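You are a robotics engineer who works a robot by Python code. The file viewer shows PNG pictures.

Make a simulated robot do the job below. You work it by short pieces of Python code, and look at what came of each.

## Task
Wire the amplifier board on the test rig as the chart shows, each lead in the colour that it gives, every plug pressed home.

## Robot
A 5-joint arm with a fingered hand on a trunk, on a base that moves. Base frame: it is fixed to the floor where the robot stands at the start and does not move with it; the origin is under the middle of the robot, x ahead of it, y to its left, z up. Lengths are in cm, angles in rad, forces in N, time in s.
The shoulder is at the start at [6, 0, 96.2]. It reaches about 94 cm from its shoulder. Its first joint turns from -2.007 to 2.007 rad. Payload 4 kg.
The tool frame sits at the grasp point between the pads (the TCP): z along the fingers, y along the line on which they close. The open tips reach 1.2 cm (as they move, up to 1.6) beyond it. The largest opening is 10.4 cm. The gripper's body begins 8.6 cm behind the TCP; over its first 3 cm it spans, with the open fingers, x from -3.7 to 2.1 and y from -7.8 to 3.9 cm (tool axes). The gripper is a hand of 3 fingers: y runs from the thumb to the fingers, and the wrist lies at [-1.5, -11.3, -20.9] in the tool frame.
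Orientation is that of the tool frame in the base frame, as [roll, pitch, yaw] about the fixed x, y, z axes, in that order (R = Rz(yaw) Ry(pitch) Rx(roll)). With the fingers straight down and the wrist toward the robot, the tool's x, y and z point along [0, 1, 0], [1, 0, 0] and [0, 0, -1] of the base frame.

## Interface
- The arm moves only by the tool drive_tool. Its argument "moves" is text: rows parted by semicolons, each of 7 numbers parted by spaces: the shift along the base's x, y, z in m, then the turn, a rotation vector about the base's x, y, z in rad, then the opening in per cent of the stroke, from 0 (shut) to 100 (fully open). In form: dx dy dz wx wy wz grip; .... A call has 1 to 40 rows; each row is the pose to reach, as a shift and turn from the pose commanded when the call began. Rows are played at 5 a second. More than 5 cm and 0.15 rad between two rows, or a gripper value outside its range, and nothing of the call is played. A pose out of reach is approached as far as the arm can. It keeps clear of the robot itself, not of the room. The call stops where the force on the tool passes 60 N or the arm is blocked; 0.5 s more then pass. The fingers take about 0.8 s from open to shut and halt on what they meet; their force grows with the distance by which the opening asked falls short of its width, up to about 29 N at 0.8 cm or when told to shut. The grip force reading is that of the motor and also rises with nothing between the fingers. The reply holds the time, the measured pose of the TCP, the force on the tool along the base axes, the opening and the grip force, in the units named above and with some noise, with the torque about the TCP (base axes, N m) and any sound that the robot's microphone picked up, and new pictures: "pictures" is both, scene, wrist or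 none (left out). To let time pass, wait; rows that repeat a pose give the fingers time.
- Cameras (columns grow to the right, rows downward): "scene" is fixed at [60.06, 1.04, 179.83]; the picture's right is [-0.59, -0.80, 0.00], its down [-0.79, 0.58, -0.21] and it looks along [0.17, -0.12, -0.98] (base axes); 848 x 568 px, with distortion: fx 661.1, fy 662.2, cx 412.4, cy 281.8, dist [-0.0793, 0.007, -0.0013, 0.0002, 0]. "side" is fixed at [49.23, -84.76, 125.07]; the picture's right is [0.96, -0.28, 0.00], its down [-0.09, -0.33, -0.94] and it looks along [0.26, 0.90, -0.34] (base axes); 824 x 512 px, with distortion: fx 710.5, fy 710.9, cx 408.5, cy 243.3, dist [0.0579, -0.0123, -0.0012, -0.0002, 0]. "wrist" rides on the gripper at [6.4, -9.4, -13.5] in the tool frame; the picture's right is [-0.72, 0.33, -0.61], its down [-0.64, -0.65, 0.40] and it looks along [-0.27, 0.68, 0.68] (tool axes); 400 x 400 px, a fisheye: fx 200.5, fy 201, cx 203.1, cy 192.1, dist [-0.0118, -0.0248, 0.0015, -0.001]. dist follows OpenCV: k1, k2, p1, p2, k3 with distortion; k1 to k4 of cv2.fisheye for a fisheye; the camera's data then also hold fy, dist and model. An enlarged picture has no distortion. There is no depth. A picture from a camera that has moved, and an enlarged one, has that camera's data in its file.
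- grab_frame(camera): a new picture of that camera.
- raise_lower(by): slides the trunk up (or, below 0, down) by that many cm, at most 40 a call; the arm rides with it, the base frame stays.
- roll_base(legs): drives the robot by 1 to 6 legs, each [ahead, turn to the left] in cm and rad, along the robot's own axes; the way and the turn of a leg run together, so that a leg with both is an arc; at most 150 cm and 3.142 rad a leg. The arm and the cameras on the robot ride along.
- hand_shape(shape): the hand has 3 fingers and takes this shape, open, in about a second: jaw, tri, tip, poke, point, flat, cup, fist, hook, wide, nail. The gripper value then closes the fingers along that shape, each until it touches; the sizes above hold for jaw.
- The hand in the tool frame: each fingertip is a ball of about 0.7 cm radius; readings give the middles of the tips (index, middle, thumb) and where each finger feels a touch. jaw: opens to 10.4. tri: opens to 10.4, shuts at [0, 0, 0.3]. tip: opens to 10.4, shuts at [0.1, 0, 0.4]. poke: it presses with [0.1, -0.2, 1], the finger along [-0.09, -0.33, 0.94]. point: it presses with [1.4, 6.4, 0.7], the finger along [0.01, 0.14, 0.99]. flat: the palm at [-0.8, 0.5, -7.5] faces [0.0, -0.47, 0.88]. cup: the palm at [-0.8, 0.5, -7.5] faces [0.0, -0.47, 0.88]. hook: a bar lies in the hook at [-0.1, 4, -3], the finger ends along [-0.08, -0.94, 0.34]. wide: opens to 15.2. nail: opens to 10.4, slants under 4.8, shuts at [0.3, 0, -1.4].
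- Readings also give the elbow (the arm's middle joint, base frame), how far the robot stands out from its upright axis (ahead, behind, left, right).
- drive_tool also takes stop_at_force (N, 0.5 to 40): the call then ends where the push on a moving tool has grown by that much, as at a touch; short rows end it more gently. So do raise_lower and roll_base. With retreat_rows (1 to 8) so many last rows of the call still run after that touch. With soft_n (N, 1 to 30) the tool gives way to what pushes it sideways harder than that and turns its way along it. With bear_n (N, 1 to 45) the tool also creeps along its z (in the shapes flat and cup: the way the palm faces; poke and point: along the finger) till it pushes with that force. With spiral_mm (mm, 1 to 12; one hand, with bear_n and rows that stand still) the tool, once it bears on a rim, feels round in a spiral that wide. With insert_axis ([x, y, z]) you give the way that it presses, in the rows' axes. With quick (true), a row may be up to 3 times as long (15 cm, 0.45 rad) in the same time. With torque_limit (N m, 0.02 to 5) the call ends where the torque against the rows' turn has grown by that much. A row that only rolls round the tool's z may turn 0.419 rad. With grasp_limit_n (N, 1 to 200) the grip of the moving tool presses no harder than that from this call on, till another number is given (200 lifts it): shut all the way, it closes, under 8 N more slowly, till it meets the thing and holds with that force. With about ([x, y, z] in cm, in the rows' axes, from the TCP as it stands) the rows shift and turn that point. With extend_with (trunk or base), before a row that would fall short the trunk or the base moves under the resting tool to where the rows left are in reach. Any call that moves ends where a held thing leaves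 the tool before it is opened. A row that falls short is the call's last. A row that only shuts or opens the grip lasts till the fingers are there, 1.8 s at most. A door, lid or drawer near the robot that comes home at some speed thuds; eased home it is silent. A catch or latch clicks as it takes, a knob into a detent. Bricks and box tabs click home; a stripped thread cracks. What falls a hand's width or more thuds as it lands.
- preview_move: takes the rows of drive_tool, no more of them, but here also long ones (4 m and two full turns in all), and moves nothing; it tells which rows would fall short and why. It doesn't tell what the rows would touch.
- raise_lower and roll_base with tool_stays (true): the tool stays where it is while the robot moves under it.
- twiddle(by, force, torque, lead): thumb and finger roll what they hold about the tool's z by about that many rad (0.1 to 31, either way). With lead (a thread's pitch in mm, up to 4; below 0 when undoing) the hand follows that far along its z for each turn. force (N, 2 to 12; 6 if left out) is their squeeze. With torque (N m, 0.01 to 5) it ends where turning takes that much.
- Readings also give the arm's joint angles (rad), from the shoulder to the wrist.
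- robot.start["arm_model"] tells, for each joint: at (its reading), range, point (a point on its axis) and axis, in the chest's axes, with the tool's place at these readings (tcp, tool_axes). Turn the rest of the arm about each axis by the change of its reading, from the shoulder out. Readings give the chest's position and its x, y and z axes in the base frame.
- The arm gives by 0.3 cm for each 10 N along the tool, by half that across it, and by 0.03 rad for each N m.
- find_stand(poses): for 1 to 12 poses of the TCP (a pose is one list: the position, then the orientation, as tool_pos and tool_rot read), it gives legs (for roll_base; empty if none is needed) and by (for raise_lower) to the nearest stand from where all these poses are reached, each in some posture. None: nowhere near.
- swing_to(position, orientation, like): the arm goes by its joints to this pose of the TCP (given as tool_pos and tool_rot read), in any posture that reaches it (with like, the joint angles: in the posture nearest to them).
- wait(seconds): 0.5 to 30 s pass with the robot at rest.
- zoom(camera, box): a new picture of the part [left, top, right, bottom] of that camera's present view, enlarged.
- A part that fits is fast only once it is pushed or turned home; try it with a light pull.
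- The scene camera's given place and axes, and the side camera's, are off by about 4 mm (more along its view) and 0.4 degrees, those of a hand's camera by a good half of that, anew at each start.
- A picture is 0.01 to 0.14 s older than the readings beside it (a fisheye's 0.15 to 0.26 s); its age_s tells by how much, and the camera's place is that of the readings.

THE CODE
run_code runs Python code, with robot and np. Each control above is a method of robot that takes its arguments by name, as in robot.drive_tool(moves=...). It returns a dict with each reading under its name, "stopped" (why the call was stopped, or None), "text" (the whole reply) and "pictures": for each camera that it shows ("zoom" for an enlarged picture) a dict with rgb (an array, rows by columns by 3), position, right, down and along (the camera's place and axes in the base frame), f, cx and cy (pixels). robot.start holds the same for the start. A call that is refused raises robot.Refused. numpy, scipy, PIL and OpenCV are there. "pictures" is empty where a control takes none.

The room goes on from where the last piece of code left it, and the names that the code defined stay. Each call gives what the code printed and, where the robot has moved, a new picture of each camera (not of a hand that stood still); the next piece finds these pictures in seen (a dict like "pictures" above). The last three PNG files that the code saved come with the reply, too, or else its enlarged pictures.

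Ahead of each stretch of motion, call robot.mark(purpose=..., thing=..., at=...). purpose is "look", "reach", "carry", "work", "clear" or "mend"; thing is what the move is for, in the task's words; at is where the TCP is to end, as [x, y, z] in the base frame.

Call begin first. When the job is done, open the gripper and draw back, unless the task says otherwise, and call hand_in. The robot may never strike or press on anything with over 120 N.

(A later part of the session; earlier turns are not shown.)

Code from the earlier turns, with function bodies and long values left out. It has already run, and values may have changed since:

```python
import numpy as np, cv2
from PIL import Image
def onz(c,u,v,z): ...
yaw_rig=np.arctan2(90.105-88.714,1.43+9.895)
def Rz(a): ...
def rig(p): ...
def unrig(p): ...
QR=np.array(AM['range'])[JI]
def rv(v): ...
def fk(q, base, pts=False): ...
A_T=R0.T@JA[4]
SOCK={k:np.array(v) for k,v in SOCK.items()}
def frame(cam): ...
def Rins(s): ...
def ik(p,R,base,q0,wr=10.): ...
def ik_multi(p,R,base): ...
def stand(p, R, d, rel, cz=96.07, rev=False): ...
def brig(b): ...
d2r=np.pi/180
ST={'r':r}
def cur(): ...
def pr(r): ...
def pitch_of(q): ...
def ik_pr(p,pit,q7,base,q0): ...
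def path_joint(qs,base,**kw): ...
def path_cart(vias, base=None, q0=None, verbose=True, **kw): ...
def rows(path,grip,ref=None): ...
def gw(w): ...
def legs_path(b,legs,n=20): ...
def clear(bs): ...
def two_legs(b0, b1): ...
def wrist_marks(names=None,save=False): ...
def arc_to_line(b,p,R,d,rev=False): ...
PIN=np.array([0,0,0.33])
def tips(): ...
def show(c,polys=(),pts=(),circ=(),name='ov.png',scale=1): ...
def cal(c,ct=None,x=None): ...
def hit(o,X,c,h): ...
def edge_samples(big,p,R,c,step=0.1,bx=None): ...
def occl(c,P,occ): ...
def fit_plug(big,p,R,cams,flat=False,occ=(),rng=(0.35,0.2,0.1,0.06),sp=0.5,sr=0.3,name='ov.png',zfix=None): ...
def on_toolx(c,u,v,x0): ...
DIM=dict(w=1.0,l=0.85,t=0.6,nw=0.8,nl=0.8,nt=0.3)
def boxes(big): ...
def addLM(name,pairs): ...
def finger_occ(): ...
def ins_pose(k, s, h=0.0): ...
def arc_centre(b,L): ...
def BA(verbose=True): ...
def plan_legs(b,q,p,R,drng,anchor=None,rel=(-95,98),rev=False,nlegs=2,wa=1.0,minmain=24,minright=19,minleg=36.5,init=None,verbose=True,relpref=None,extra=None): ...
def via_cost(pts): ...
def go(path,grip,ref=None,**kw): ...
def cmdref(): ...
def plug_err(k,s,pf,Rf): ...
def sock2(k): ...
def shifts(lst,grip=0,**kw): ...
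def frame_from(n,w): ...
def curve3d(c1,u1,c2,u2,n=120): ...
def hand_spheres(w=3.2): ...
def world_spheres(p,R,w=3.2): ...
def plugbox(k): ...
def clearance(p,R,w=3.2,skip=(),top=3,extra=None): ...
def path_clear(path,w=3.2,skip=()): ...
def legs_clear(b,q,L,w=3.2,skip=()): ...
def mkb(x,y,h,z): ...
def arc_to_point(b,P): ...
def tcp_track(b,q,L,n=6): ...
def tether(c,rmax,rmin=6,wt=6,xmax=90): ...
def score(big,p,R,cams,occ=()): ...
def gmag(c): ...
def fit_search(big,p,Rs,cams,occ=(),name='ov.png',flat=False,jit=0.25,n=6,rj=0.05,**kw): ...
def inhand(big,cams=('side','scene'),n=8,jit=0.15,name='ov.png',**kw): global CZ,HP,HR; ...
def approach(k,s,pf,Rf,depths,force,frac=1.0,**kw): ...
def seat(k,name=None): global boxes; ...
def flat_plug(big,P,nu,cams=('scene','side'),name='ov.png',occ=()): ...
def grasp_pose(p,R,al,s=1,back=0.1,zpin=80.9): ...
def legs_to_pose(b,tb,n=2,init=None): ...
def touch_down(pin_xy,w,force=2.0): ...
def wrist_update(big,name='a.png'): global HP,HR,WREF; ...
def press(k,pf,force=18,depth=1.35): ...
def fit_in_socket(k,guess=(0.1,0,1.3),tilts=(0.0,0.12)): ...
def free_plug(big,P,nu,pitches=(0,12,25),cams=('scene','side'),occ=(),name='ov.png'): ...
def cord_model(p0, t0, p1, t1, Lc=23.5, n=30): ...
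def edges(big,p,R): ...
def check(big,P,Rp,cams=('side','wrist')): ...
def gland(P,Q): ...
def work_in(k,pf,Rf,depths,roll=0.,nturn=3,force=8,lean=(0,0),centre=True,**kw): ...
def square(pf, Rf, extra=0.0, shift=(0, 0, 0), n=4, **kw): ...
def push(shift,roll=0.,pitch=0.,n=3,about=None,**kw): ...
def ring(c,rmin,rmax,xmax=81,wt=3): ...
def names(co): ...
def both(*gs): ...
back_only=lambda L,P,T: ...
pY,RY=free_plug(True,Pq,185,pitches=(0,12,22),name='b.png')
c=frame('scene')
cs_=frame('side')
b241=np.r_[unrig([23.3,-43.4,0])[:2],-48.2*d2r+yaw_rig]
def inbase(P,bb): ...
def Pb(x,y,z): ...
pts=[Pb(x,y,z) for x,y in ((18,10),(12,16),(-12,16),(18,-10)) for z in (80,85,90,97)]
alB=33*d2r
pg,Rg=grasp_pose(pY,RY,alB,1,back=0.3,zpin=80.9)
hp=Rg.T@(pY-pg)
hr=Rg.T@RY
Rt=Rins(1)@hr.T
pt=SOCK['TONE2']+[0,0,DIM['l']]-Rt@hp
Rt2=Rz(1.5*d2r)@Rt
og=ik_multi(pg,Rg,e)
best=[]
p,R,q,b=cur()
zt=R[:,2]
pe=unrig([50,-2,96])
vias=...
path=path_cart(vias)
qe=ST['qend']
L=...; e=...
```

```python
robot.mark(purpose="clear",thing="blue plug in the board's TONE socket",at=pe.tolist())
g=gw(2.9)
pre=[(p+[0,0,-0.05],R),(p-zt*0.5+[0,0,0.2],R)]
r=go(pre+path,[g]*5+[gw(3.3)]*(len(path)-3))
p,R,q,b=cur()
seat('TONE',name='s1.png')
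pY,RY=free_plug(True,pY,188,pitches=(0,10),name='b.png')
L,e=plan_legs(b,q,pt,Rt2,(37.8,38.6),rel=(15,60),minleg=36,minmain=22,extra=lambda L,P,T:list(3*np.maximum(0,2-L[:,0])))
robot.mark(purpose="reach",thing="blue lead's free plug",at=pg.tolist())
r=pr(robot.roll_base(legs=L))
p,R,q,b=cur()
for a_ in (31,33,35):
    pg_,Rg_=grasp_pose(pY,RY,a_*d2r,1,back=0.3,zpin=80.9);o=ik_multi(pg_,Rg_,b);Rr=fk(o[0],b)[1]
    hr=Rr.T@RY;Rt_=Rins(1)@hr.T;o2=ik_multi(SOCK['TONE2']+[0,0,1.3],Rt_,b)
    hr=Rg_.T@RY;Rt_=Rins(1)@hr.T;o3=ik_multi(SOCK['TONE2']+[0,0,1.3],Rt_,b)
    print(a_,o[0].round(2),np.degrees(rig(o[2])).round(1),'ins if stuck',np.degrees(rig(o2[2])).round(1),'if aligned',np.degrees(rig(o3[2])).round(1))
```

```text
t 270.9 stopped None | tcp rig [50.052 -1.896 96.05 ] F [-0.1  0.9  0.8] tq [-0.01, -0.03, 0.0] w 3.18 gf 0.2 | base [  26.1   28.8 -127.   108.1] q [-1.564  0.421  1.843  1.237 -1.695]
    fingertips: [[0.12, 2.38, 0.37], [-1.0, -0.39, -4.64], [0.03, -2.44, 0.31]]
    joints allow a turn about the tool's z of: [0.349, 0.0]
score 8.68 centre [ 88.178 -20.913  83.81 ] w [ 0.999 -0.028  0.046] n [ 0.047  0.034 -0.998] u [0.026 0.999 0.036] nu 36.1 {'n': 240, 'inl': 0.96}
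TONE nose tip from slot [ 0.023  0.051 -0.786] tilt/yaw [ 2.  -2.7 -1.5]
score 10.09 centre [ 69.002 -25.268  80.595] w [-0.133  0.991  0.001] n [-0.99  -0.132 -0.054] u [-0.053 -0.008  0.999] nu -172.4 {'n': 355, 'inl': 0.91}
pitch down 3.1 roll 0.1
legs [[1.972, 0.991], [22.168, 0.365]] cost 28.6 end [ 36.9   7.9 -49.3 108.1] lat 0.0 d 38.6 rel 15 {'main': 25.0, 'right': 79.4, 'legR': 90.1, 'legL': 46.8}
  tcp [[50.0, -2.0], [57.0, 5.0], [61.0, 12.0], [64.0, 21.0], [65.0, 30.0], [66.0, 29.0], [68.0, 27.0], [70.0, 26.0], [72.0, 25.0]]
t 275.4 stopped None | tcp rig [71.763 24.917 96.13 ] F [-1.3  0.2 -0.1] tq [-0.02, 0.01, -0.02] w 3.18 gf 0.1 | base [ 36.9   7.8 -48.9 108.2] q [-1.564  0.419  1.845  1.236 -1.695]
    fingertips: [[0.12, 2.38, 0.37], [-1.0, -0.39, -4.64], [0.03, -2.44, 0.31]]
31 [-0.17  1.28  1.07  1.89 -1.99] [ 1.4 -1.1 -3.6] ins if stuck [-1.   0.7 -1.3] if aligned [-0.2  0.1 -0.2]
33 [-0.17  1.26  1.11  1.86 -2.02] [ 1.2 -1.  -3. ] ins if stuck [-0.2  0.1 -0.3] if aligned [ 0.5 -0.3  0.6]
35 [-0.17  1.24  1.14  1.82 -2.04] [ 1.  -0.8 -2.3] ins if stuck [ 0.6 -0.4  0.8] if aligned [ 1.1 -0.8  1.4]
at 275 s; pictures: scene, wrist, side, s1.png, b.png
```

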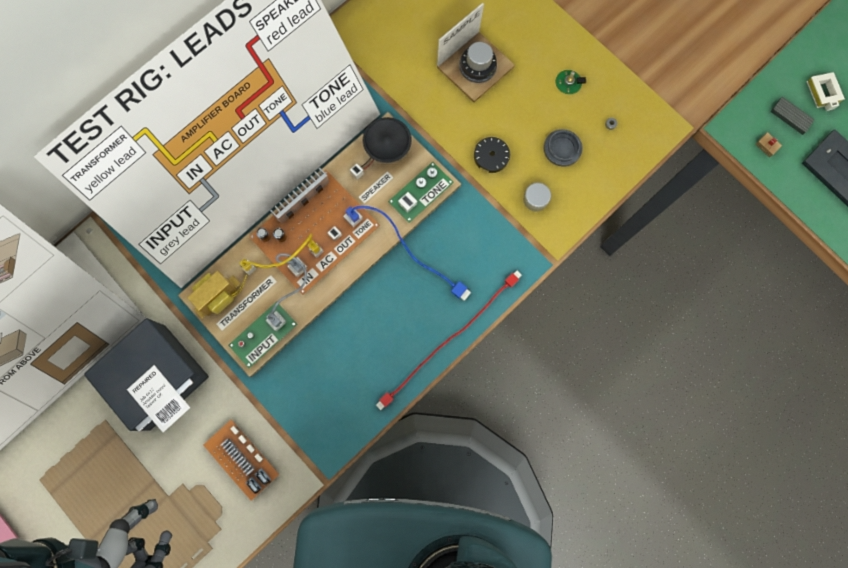

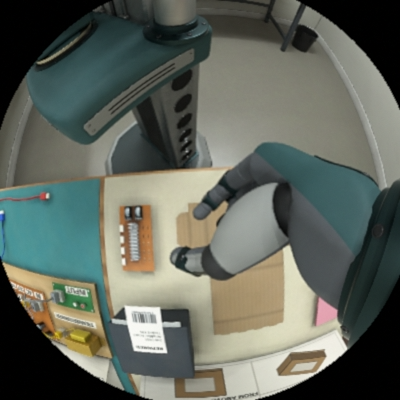

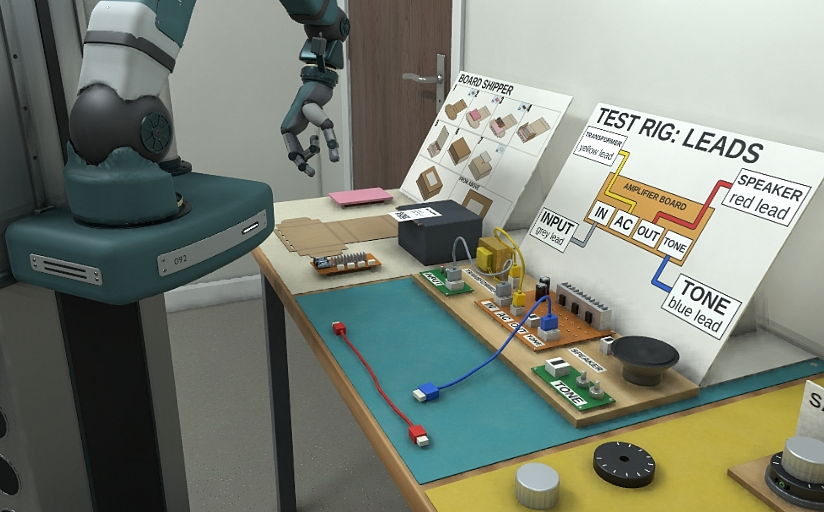

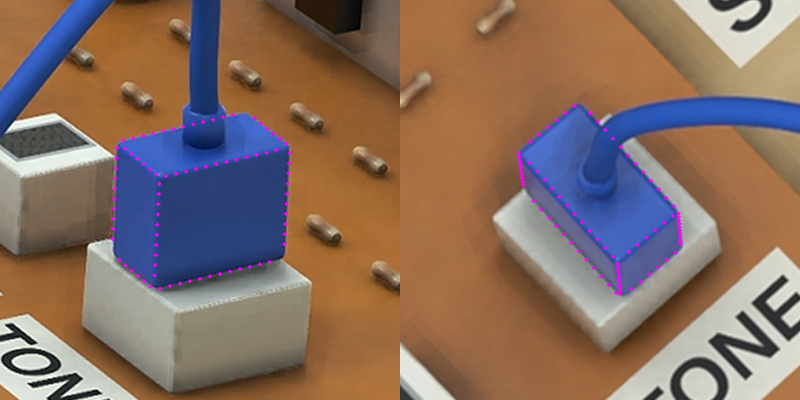

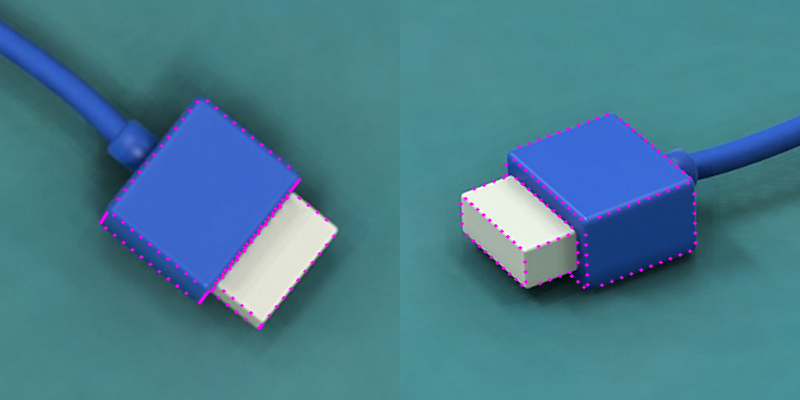

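```python
pg,Rg=grasp_pose(pY,RY,33*d2r,1,back=0.3,zpin=80.9);og=ik_multi(pg,Rg,b);Rg=fk(og[0],b)[1]
pin=pY-0.3*RY[:,1];pin[2]=80.9;pg=pin-Rg@PIN
ph=pg+[0,0,2.5]
path=path_cart([(unrig([70,-5,93.5]),3.7,-1.85),(unrig([69,-22.5,89]),pitch_of(og[0])-0.12,og[0][4]),(ph+unrig([0,0.1,1.5]),Rg),(ph,Rg)])
print(len(path),[clearance(P,Q,3.3,skip=('table',),top=1)[0] for P,Q in path],ST['Qs'].max(0))
```

```text
via [ 69.561 -25.111  85.099] q [-0.171  1.167  1.167  1.889 -2.015] err 0.0 [-0.   0.   0.1]
via [ 69.561 -25.211  83.599] q [-0.169  1.202  1.143  1.877 -2.016] err 0.0 [ 0. -0. -0.]
15 [(10.9, 'pcb2', 0), (10.7, 'pcb2', 0), (10.5, 'pcb2', 0), (10.4, 'pcb2', 0), (11.3, 'pcb2', 3), (12.9, 'cord grey', 20), (12.1, 'cord grey', 23), (10.9, 'redL', 0), (10.0, 'cord yellow', 37), (8.8, 'cord yellow', 35), (9.1, 'cord yellow', 34), (7.3, 'cord blue', 36), (4.6, 'cord blue', 34), (2.6, 'cord blue', 32), (1.8, 'cord blue', 32)] [-0.169  1.202  2.091  1.886 -1.695]
at 275 s; pictures: none, as the robot has not moved
```

```python
r=go(path,gw(3.3))
check(True,pY,RY)
```

```text
t 278.9 stopped None | tcp rig [ 69.433 -25.303  83.61 ] F [ 0.9 -1.   0.6] tq [-0.01, -0.02, -0.03] w 3.18 gf 0.1 | base [ 36.8   7.8 -48.9 108.2] q [-0.168  1.196  1.15   1.874 -2.012]
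    fingertips: [[0.12, 2.38, 0.37], [-1.0, -0.39, -4.64], [0.03, -2.44, 0.31]]
    joints allow a turn about the tool's z of: [0.0, 0.0]
index [ 2.31  -0.343  2.907] thumb [-2.507 -0.175  2.81 ] z 83.52 83.41
at 279 s; pictures: scene, wrist, side, chk.png
```

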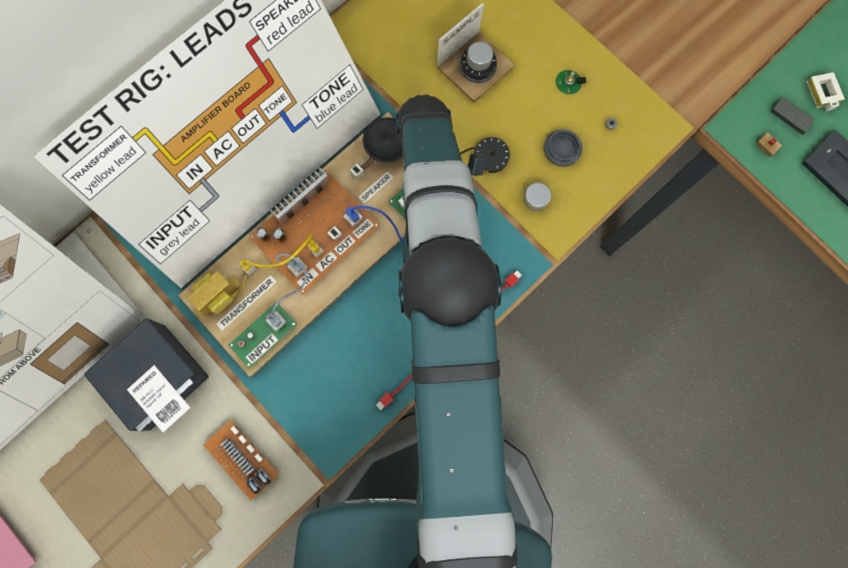

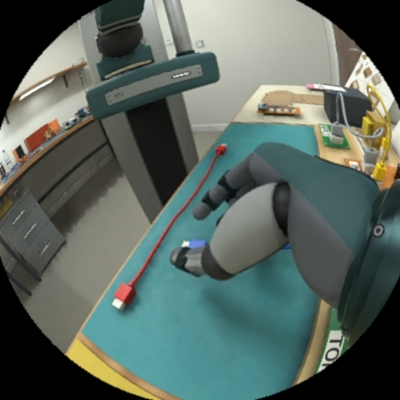

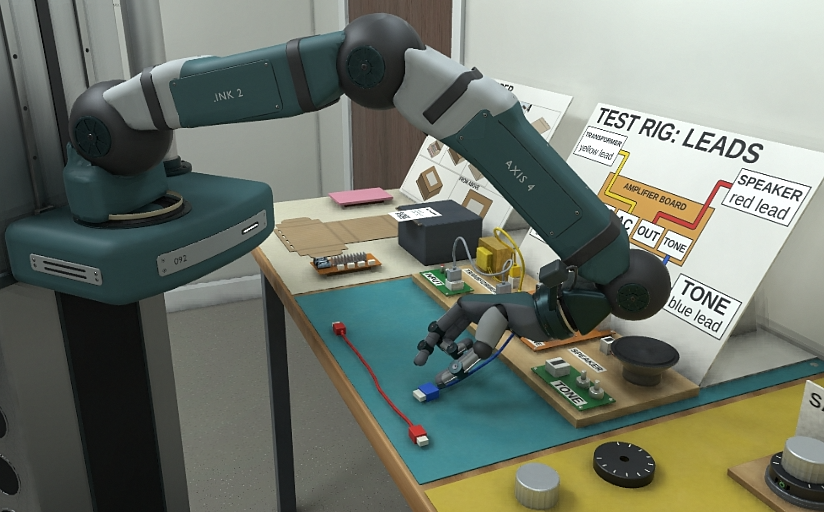

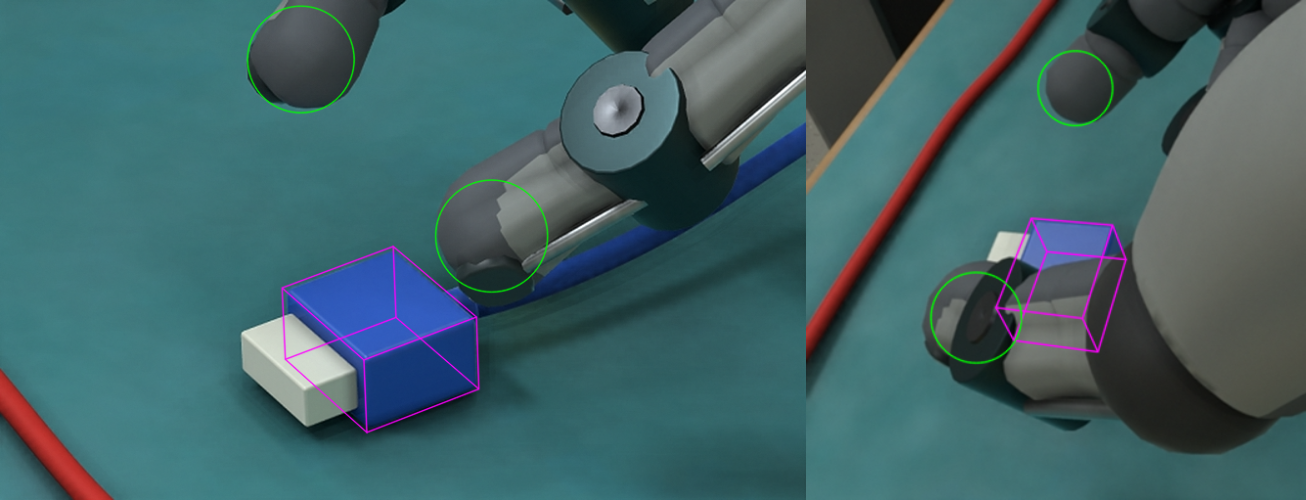

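```python
r=touch_down(pin,3.3)
check(True,pY,RY)
```

```text
t 281.7 stopped stopped in row 11: the force on the tool changed by as much as was asked; the commanded pose now lies on the row's line, as far along as the tool got | tcp rig [ 69.703 -25.155  81.21 ] F [ 0.5 -1.4  2.5] tq [-0.04, -0.01, -0.01] w 3.25 gf 0.0 | base [ 36.8   7.8 -48.9 108.2] q [-0.173  1.257  1.107  1.854 -2.009]
    fingertips: [[0.11, 2.2, 0.4], [-1.0, -0.39, -4.64], [0.1, -2.55, 0.25]]
    touch: [-, -, [-0.55, -2.67, 1.23]]
    joints allow a turn about the tool's z of: [0.0, 0.0]
    stopped in row 11: the force on the tool changed by as much as was asked; the commanded pose now lies on the row's line, as far along as the tool got
index [ 2.238 -0.462  0.467] thumb [-2.513 -0.35   0.491] z 81.09 81.1
at 282 s; pictures: scene, wrist, side, chk.png
```

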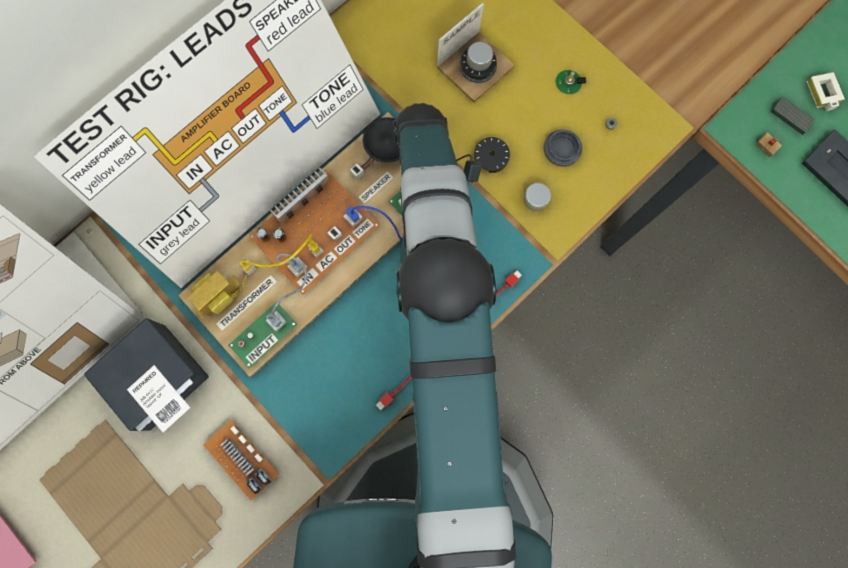

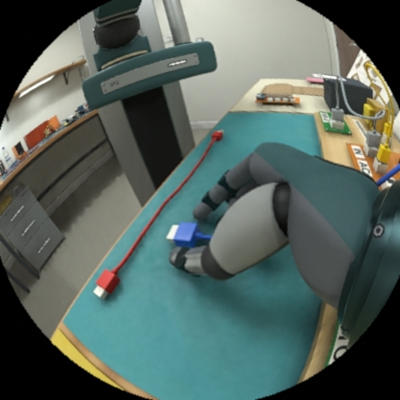

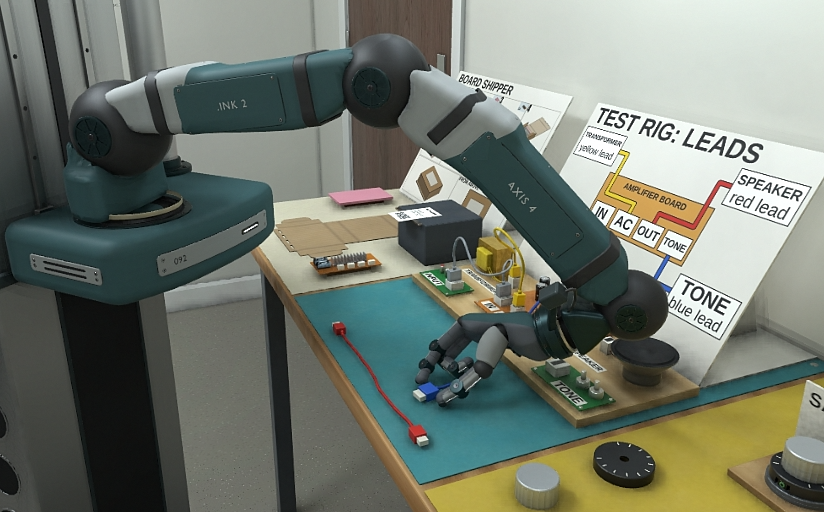

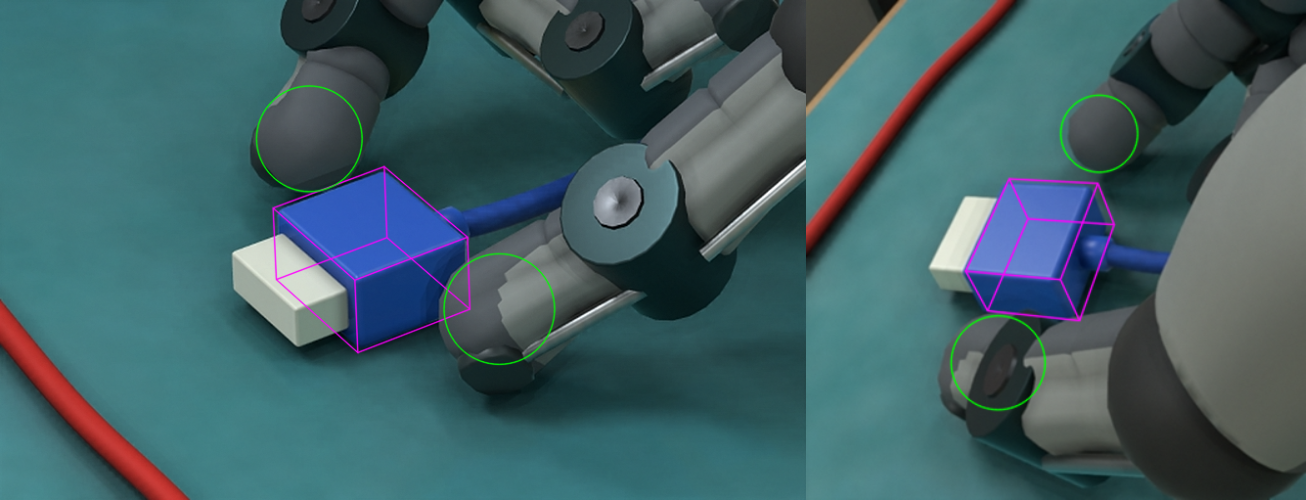

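```python
pc,Rc,q,b=cur();T=tips();a=Rc@A_T;dR=rv(a*2.5*d2r);c_=T[2]
P1=c_+dR@(pc-c_)+RY[:,0]*0.08+[0,0,0.06];print(rig(dR@(T[0]-c_)-(T[0]-c_)))
r=go([(P1,dR@Rc)]*4,[gw(2.6),0,0,0],grasp_limit_n=10)
pc,Rc,q,b=cur()
HP,HR=Rc.T@(pY-pc),Rc.T@RY
pf,Rf=inhand(True,cams=('side',))
T=tips();print('index',Rf.T@(T[0]-pf),'thumb',Rf.T@(T[2]-pf))
check(True,pf,Rf)
```

```text
[ 0.096  0.007 -0.13 ]
t 284.0 stopped None | tcp rig [ 69.78  -25.104  81.05 ] F [ 0.4 -0.3 -1. ] tq [-0.01, -0.02, 0.01] w 2.18 gf 10.2 | base [ 36.8   7.8 -48.9 108.2] q [-0.176  1.265  1.096  1.859 -1.969]
    mean force: [-0.09, 0.02, -0.05]
    fingertips: [[0.09, 1.52, 0.22], [-0.86, -0.2, -5.88], [-0.06, -1.55, 0.17]]
    touch: [[0.01, 0.99, 0.33], -, [0.01, -1.04, 0.17]]
    joints allow a turn about the tool's z of: [0.0, 0.0]
score 5.3 centre [ 69.037 -25.173  80.636] w [-0.157  0.988 -0.007] n [-0.984 -0.157 -0.084] u [-0.084 -0.007  0.996] nu -170.9 {'n': 143, 'inl': 0.99}
hp [ 0.099 -0.016  0.848] was [ 0.09  -0.108  0.906] rot (plug axes) [-1.8  0.4  1.4]
index [ 1.483 -0.682  0.296] thumb [-1.586 -0.52   0.23 ]
index [ 1.483 -0.682  0.296] thumb [-1.586 -0.52   0.23 ] z 80.98 80.92
at 284 s; pictures: scene, wrist, side, ov.png, chk.png
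```

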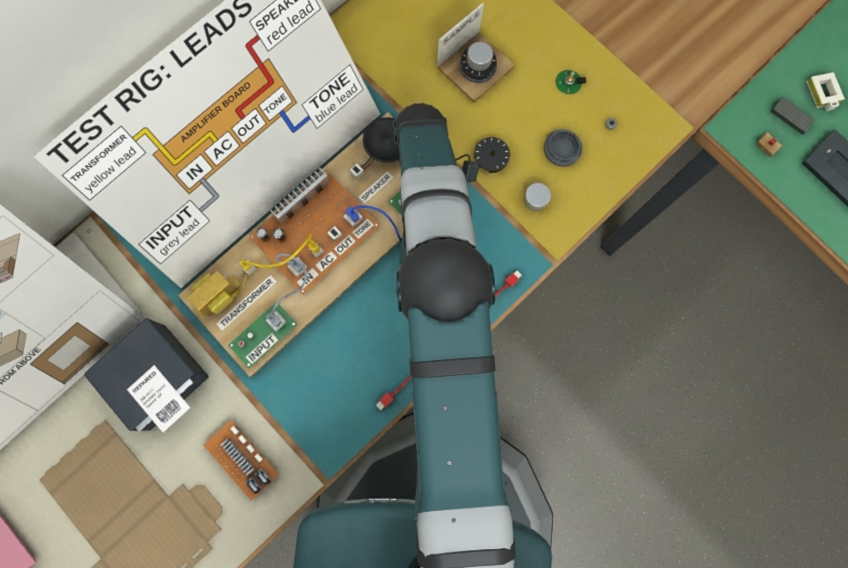

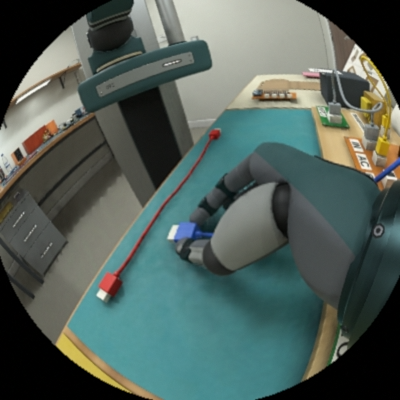

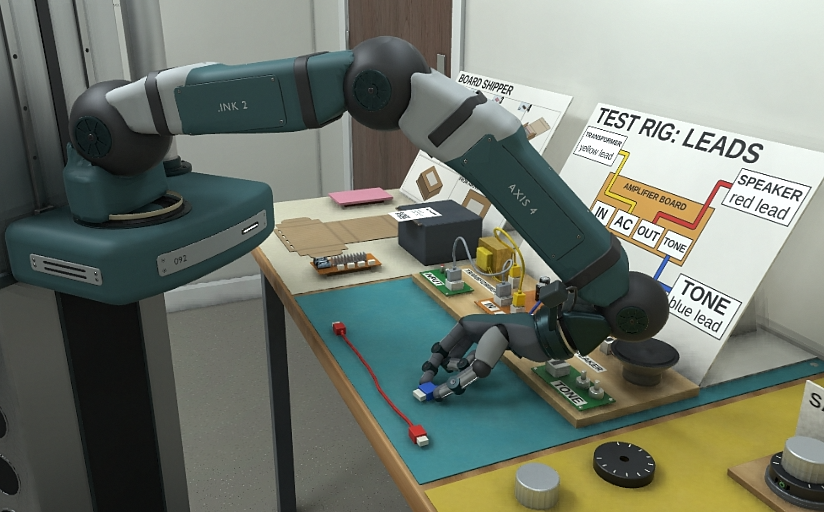

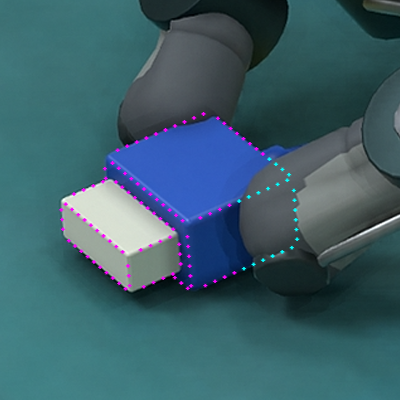

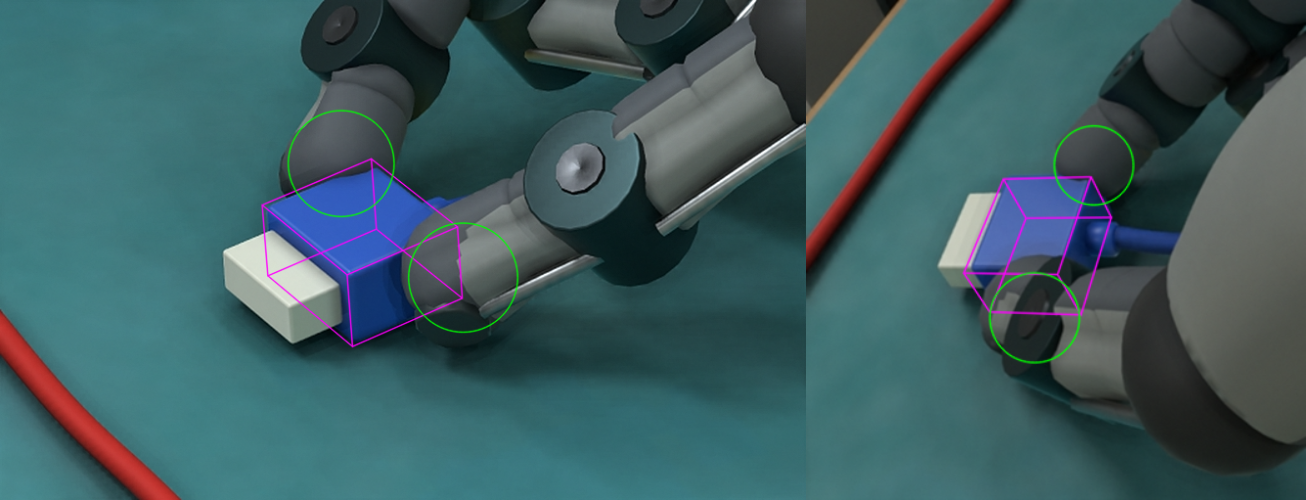

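```python
pc,Rc,q,b=cur()
pt,Rt=ins_pose('TONE2',1,1.4);o=ik_multi(pt,Rt,b);print(o[0],o[1],np.degrees(rig(o[2])))
Rt=fk(o[0],b)[1];pt=SOCK['TONE2']+[0,0,DIM['l']+1.4]-Rt@HP
path=path_cart([(pc+unrig([0.5,0,2.2]),pitch_of(q)-0.03,q[4]),(unrig([73.5,-27,87]),3.7,-1.75),(unrig([79,-29.5,88.5]),2.95,-1.3),(pt+unrig([-0.4,-0.1,1.6]),pitch_of(o[0])+0.04,o[0][4]-0.03),(pt,Rt)])
GT=SOCK['TONE']+[0,0,2.2]
print(len(path),[clearance(P,Q,2.0,skip=('sTONE2','redL','blue','table'),top=1)[0] for P,Q in path])
print([round(float((P+Q@(HP+HR[:,1]*1.65))[2]),1) for P,Q in path],[round(float(np.linalg.norm(gland(*x)-GT)),1) for x in path[::3]],ST['Qs'].max(0))
```

```text
[-0.248  0.553  2.207 -0.51  -0.742] 0.0017301732823327904 [-0.978  0.678 -1.331]
via [ 84.224 -28.381  85.98 ] q [-0.249  0.553  2.207 -0.51  -0.742] err 0.0 [ 0. -0.  0.]
21 [(3.1, 'pots', 38), (5.7, 'pots', 37), (6.6, 'wood', 18), (6.7, 'wood', 17), (6.6, 'wood', 16), (6.4, 'wood', 16), (6.2, 'wood', 16), (6.0, 'pcbT', 16), (5.9, 'pcbT', 16), (5.6, 'pcbT', 3), (5.3, 'pcbT', 3), (5.1, 'pcbT', 0), (4.9, 'pcbT', 0), (4.4, 'pots', 0), (4.0, 'pots', 0), (3.8, 'pots', 0), (3.7, 'pots', 0), (3.7, 'pots', 0), (3.8, 'pots', 0), (3.5, 'pots', 0), (2.6, 'pots', 0)]
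[81.9, 83.6, 84.5, 85.2, 85.6, 86.0, 86.2, 86.4, 86.5, 86.6, 86.7, 86.7, 86.6, 86.4, 86.3, 86.1, 85.9, 85.7, 85.4, 84.9, 83.6] [18.3, 16.3, 15.0, 13.9, 12.9, 11.5, 9.9] [-0.175  1.269  2.208  1.862 -0.742]
at 284 s; pictures: none, as the robot has not moved
```

```python
robot.mark(purpose="carry",thing="blue plug to the TONE control's socket",at=pt.tolist())
r=go(path,0)
pf,Rf=inhand(True);plug_err('TONE2',1,pf,Rf)
T=tips();print('index',Rf.T@(T[0]-pf),'thumb',Rf.T@(T[2]-pf))
```

```text
t 289.2 stopped None | tcp rig [ 84.398 -28.31   85.96 ] F [-1.6  0.2  0.7] tq [0.02, -0.01, 0.01] w 2.19 gf 10.1 | base [ 36.8   7.8 -48.9 108.2] q [-0.253  0.553  2.211 -0.52  -0.742]
    fingertips: [[0.09, 1.52, 0.22], [-0.86, -0.2, -5.88], [0.16, -1.5, 0.23]]
    touch: [[0.1, 1.02, 0.29], -, [0.12, -0.96, 0.2]]
    joints allow a turn about the tool's z of: [0.0, 0.0]
score 7.1 centre [ 84.599 -28.537  85.115] w [ 1.    -0.016  0.008] n [ 0.009  0.031 -0.999] u [0.016 0.999 0.032] nu 74.5 {'n': 160, 'inl': 0.93}
hp [0.268 0.136 0.846] was [ 0.099 -0.016  0.848] rot (plug axes) [ 2.9 -0.2 -0.9]
nose tip from slot [0.356 0.259 0.517] tilt/yaw [ 1.8 -0.5 -0.9]
index [ 1.335 -0.723  0.186] thumb [-1.672 -0.447  0.272]
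at 289 s; pictures: scene, wrist, side, ov.png
```

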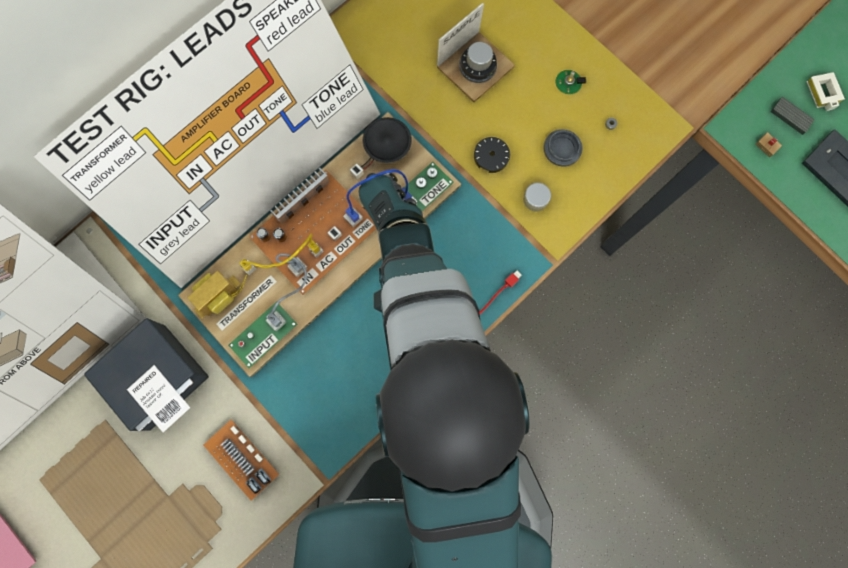

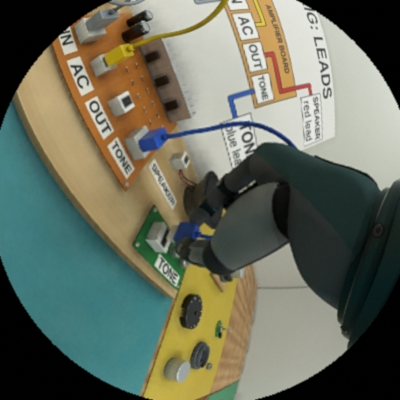

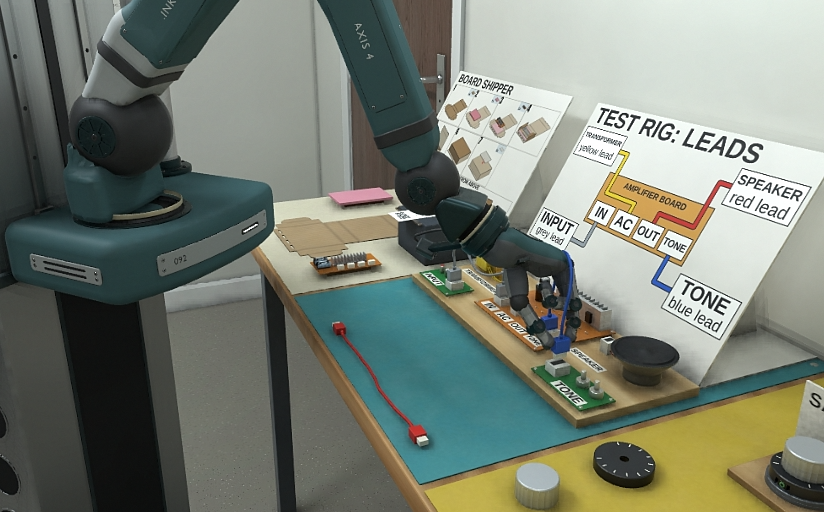

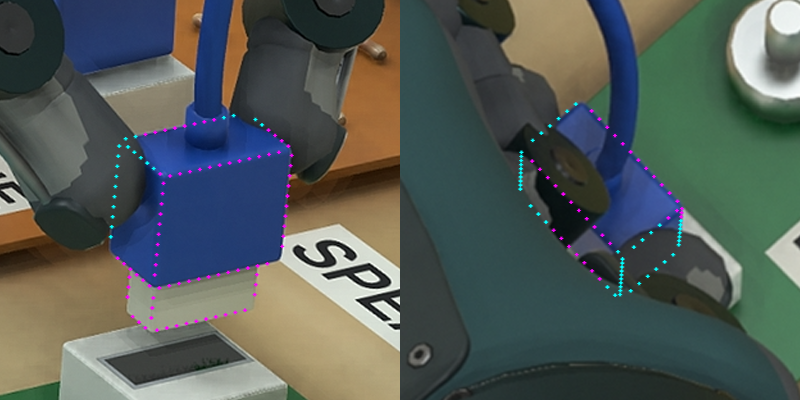

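```python
robot.mark(purpose="work",thing="blue plug in the TONE control's socket",at=ins_pose('TONE2',1,0)[0].tolist())
r=approach('TONE2',1,pf,Rf,[0.05,0.25,0.45,0.6,0.75,0.88,1.0],5.0,frac=0.0,grasp_limit_n=11)
pf,Rf=fit_in_socket('TONE2',guess=(0,0,1.4),tilts=(-0.03,0.05))
```

```text
turn [0. 0. 0.] left [ 1.8 -0.5 -0.9]
t 291.4 stopped stopped in row 7: the force on the tool changed by as much as was asked; the commanded pose now lies on the row's line, as far along as the tool got | tcp rig [ 83.849 -28.515  85.33 ] F [0.5 0.5 2.5] tq [0.01, 0.0, 0.0] w 1.92 gf 10.9 | base [ 36.8   7.7 -48.9 108.1] q [-0.244  0.567  2.215 -0.538 -0.742]
    fingertips: [[0.05, 1.45, 0.27], [-0.89, -0.32, -5.98], [0.03, -1.53, 0.23]]
    touch: [[0.05, 1.1, 0.26], -, [-0.05, -0.94, 0.28]]
    joints allow a turn about the tool's z of: [0.0, 0.0]
    stopped in row 7: the force on the tool changed by as much as was asked; the commanded pose now lies on the row's line, as far along as the tool got
score 6.72 centre [ 84.16  -28.943  84.567] w [ 0.998 -0.058  0.019] n [ 0.02   0.007 -1.   ] u [0.058 0.998 0.008] nu 18.7 {'n': 170, 'inl': 0.93}
nose tip from slot [-0.066 -0.187 -0.031] tilt/yaw [ 0.4 -1.1 -3.3]
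index [ 1.146 -0.608  0.345] thumb [-1.83  -0.456  0.284] [ 85.311 -28.669  85.199] [ 82.34  -28.556  84.99 ]
at 291 s; pictures: scene, wrist, side, ov.png
```

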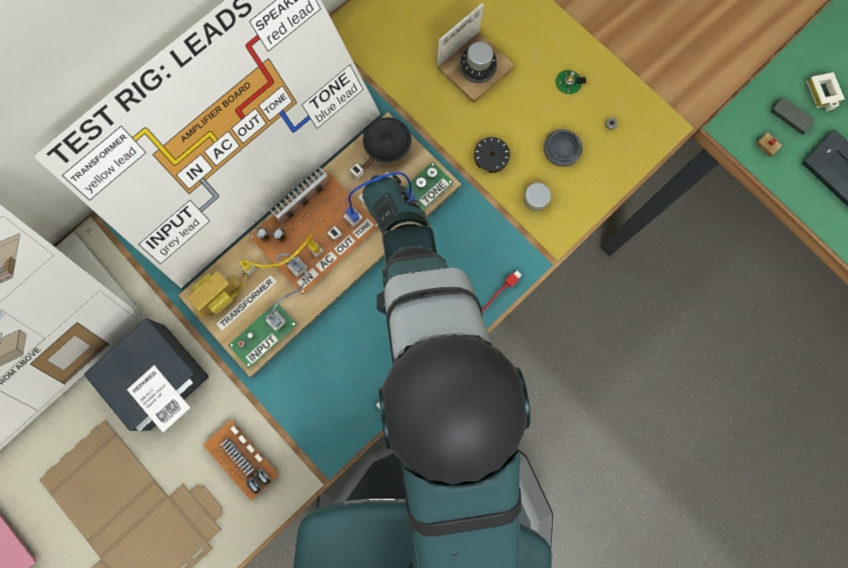

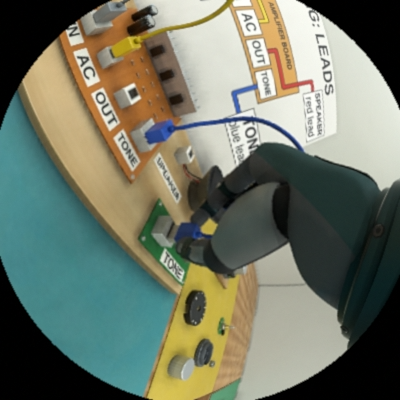

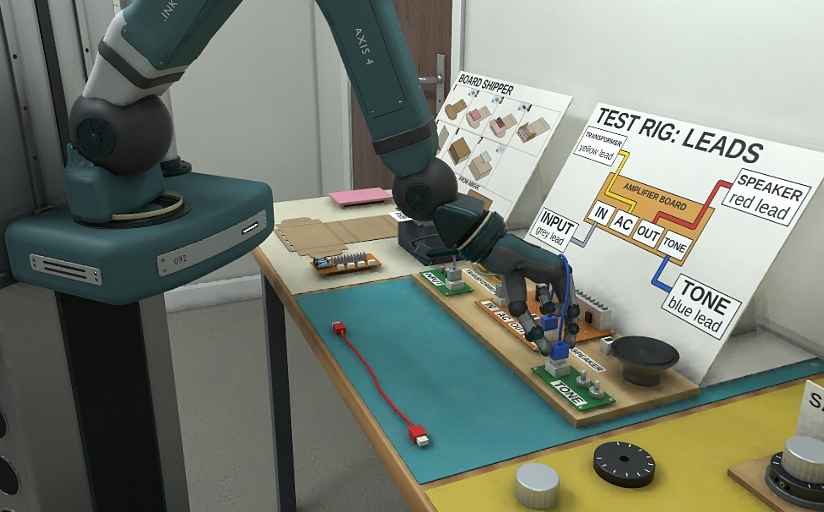

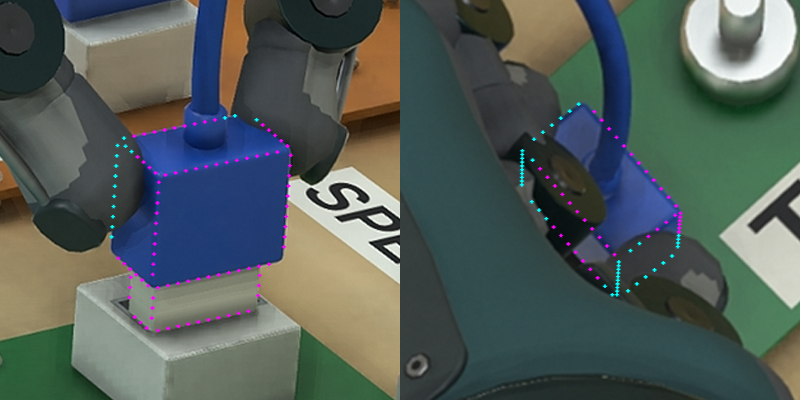

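```python
robot.mark(purpose="mend",thing="blue plug in the TONE control's socket",at=ins_pose('TONE2',1,0)[0].tolist())
pc,Rc,q,b=cur();a=Rc@A_T;h=np.cross([0,0,1.],a);h/=np.linalg.norm(h)
w=a*(-2*d2r)+h*(0.5*d2r);tip=pf+Rf[:,1]*1.65;d0=tip+rv(w)@(pc-tip)-pc
mv=[np.r_[(d0*f+unrig([0.07*f,0.21*f,z]))/100,w*f] for f,z in ((0,0.25),(0.8,0.3),(1,0.2),(1,0.03),(1,-0.12),(1,-0.27),(1,-0.38))]
r=pr(robot.drive_tool(moves='; '.join(' '.join('%.5f'%v for v in o)+' 0' for o in mv)))
pf,Rf=fit_in_socket('TONE2',guess=(0,0,1.45),tilts=(-0.03,0.05))
```

```text
t 293.1 stopped None | tcp rig [ 84.112 -28.345  85.13 ] F [0.4 0.7 4.3] tq [0.03, 0.0, -0.03] w 2.09 gf 10.8 | base [ 36.8   7.7 -48.9 108.1] q [-0.25   0.576  2.211 -0.539 -0.77 ]
    fingertips: [[0.05, 1.45, 0.27], [-0.89, -0.32, -5.98], [-0.14, -1.47, 0.18]]
    touch: [[0.01, 0.98, 0.3], -, [0.05, -0.98, 0.23]]
    joints allow a turn about the tool's z of: [0.0, 0.0]
score 6.31 centre [ 84.319 -28.748  84.402] w [ 0.999 -0.025  0.042] n [ 0.044  0.1   -0.994] u [0.021 0.995 0.101] nu 66.1 {'n': 154, 'inl': 0.89}
nose tip from slot [ 0.135  0.161 -0.187] tilt/yaw [ 5.8 -2.5 -1.3]
index [ 1.271 -0.492  0.36 ] thumb [-1.652 -0.6    0.227] [ 85.575 -28.471  84.98 ] [ 82.648 -28.541  84.951]
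at 293 s; pictures: scene, wrist, side, ov.png
```

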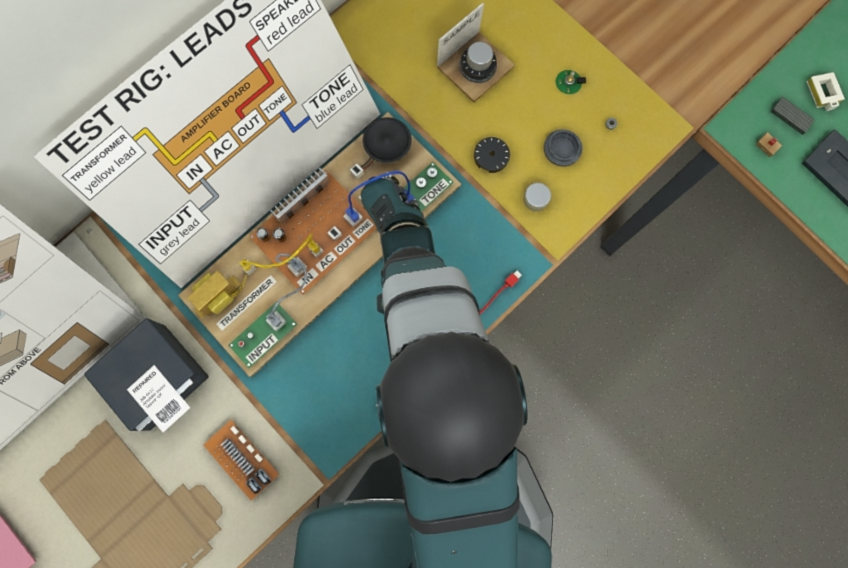

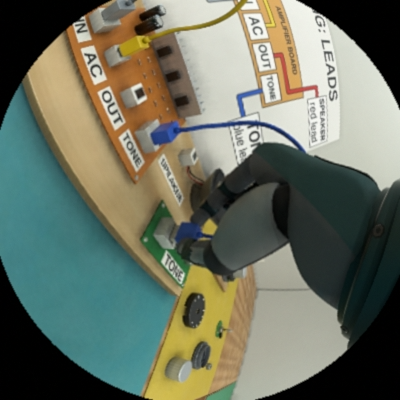

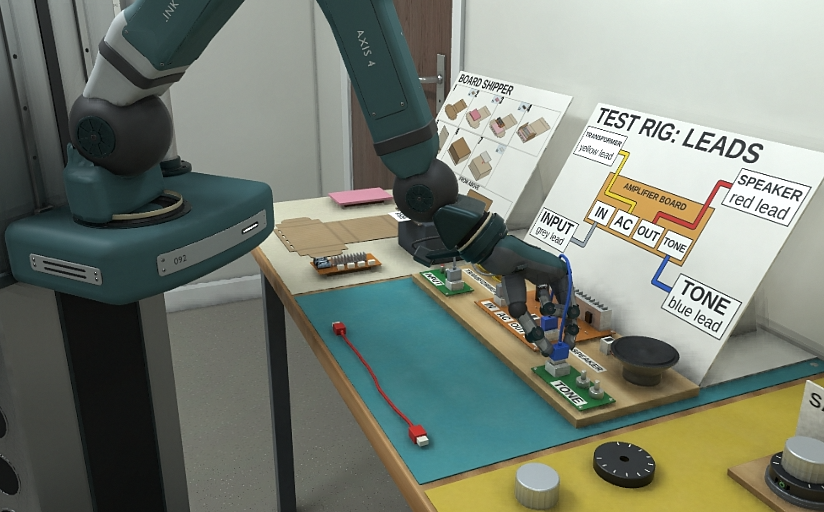

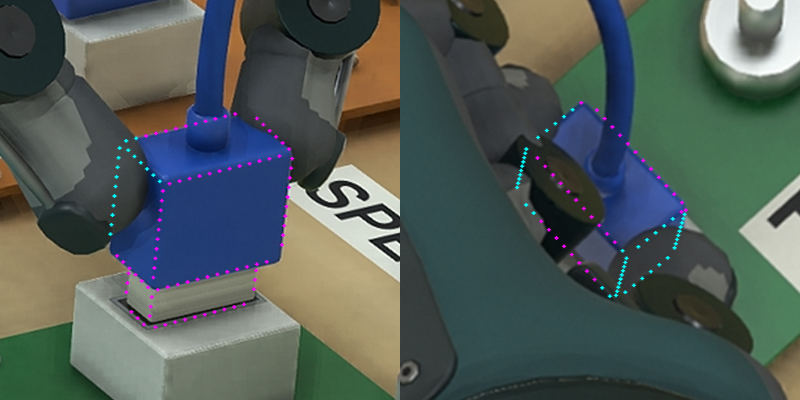

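```python
r=push((0.0,0.07,-0.33),roll=1.0,pitch=-0.5,n=3,about=pf,grasp_limit_n=12.5)
pf,Rf=fit_in_socket('TONE2',guess=(0,0,1.33),tilts=(-0.03,0.05))
```

```text
t 294.2 stopped None | tcp rig [ 84.115 -28.235  85.04 ] F [-0.2  1.5  6.9] tq [-0.01, 0.0, -0.01] w 1.9 gf 12.7 | base [ 36.8   7.8 -48.9 108.1] q [-0.25   0.581  2.213 -0.553 -0.757]
    mean force: [-0.22, 1.46, 7.21]
    fingertips: [[0.05, 1.45, 0.27], [-0.89, -0.32, -5.98], [-0.23, -1.37, 0.17]]
    touch: [[0.08, 1.15, 0.27], -, [-0.12, -0.89, 0.23]]
    joints allow a turn about the tool's z of: [0.0, 0.0]
score 6.35 centre [ 84.337 -28.75   84.272] w [ 1.    -0.003 -0.022] n [-0.022  0.04  -0.999] u [0.004 0.999 0.04 ] nu 119.1 {'n': 146, 'inl': 0.95}
nose tip from slot [ 0.042  0.06  -0.324] tilt/yaw [ 2.3  1.3 -0.2]
index [ 1.227 -0.645  0.41 ] thumb [-1.606 -0.59   0.279] [ 85.579 -28.37   84.906] [ 82.746 -28.491  84.909]
at 294 s; pictures: scene, wrist, side, ov.png
```

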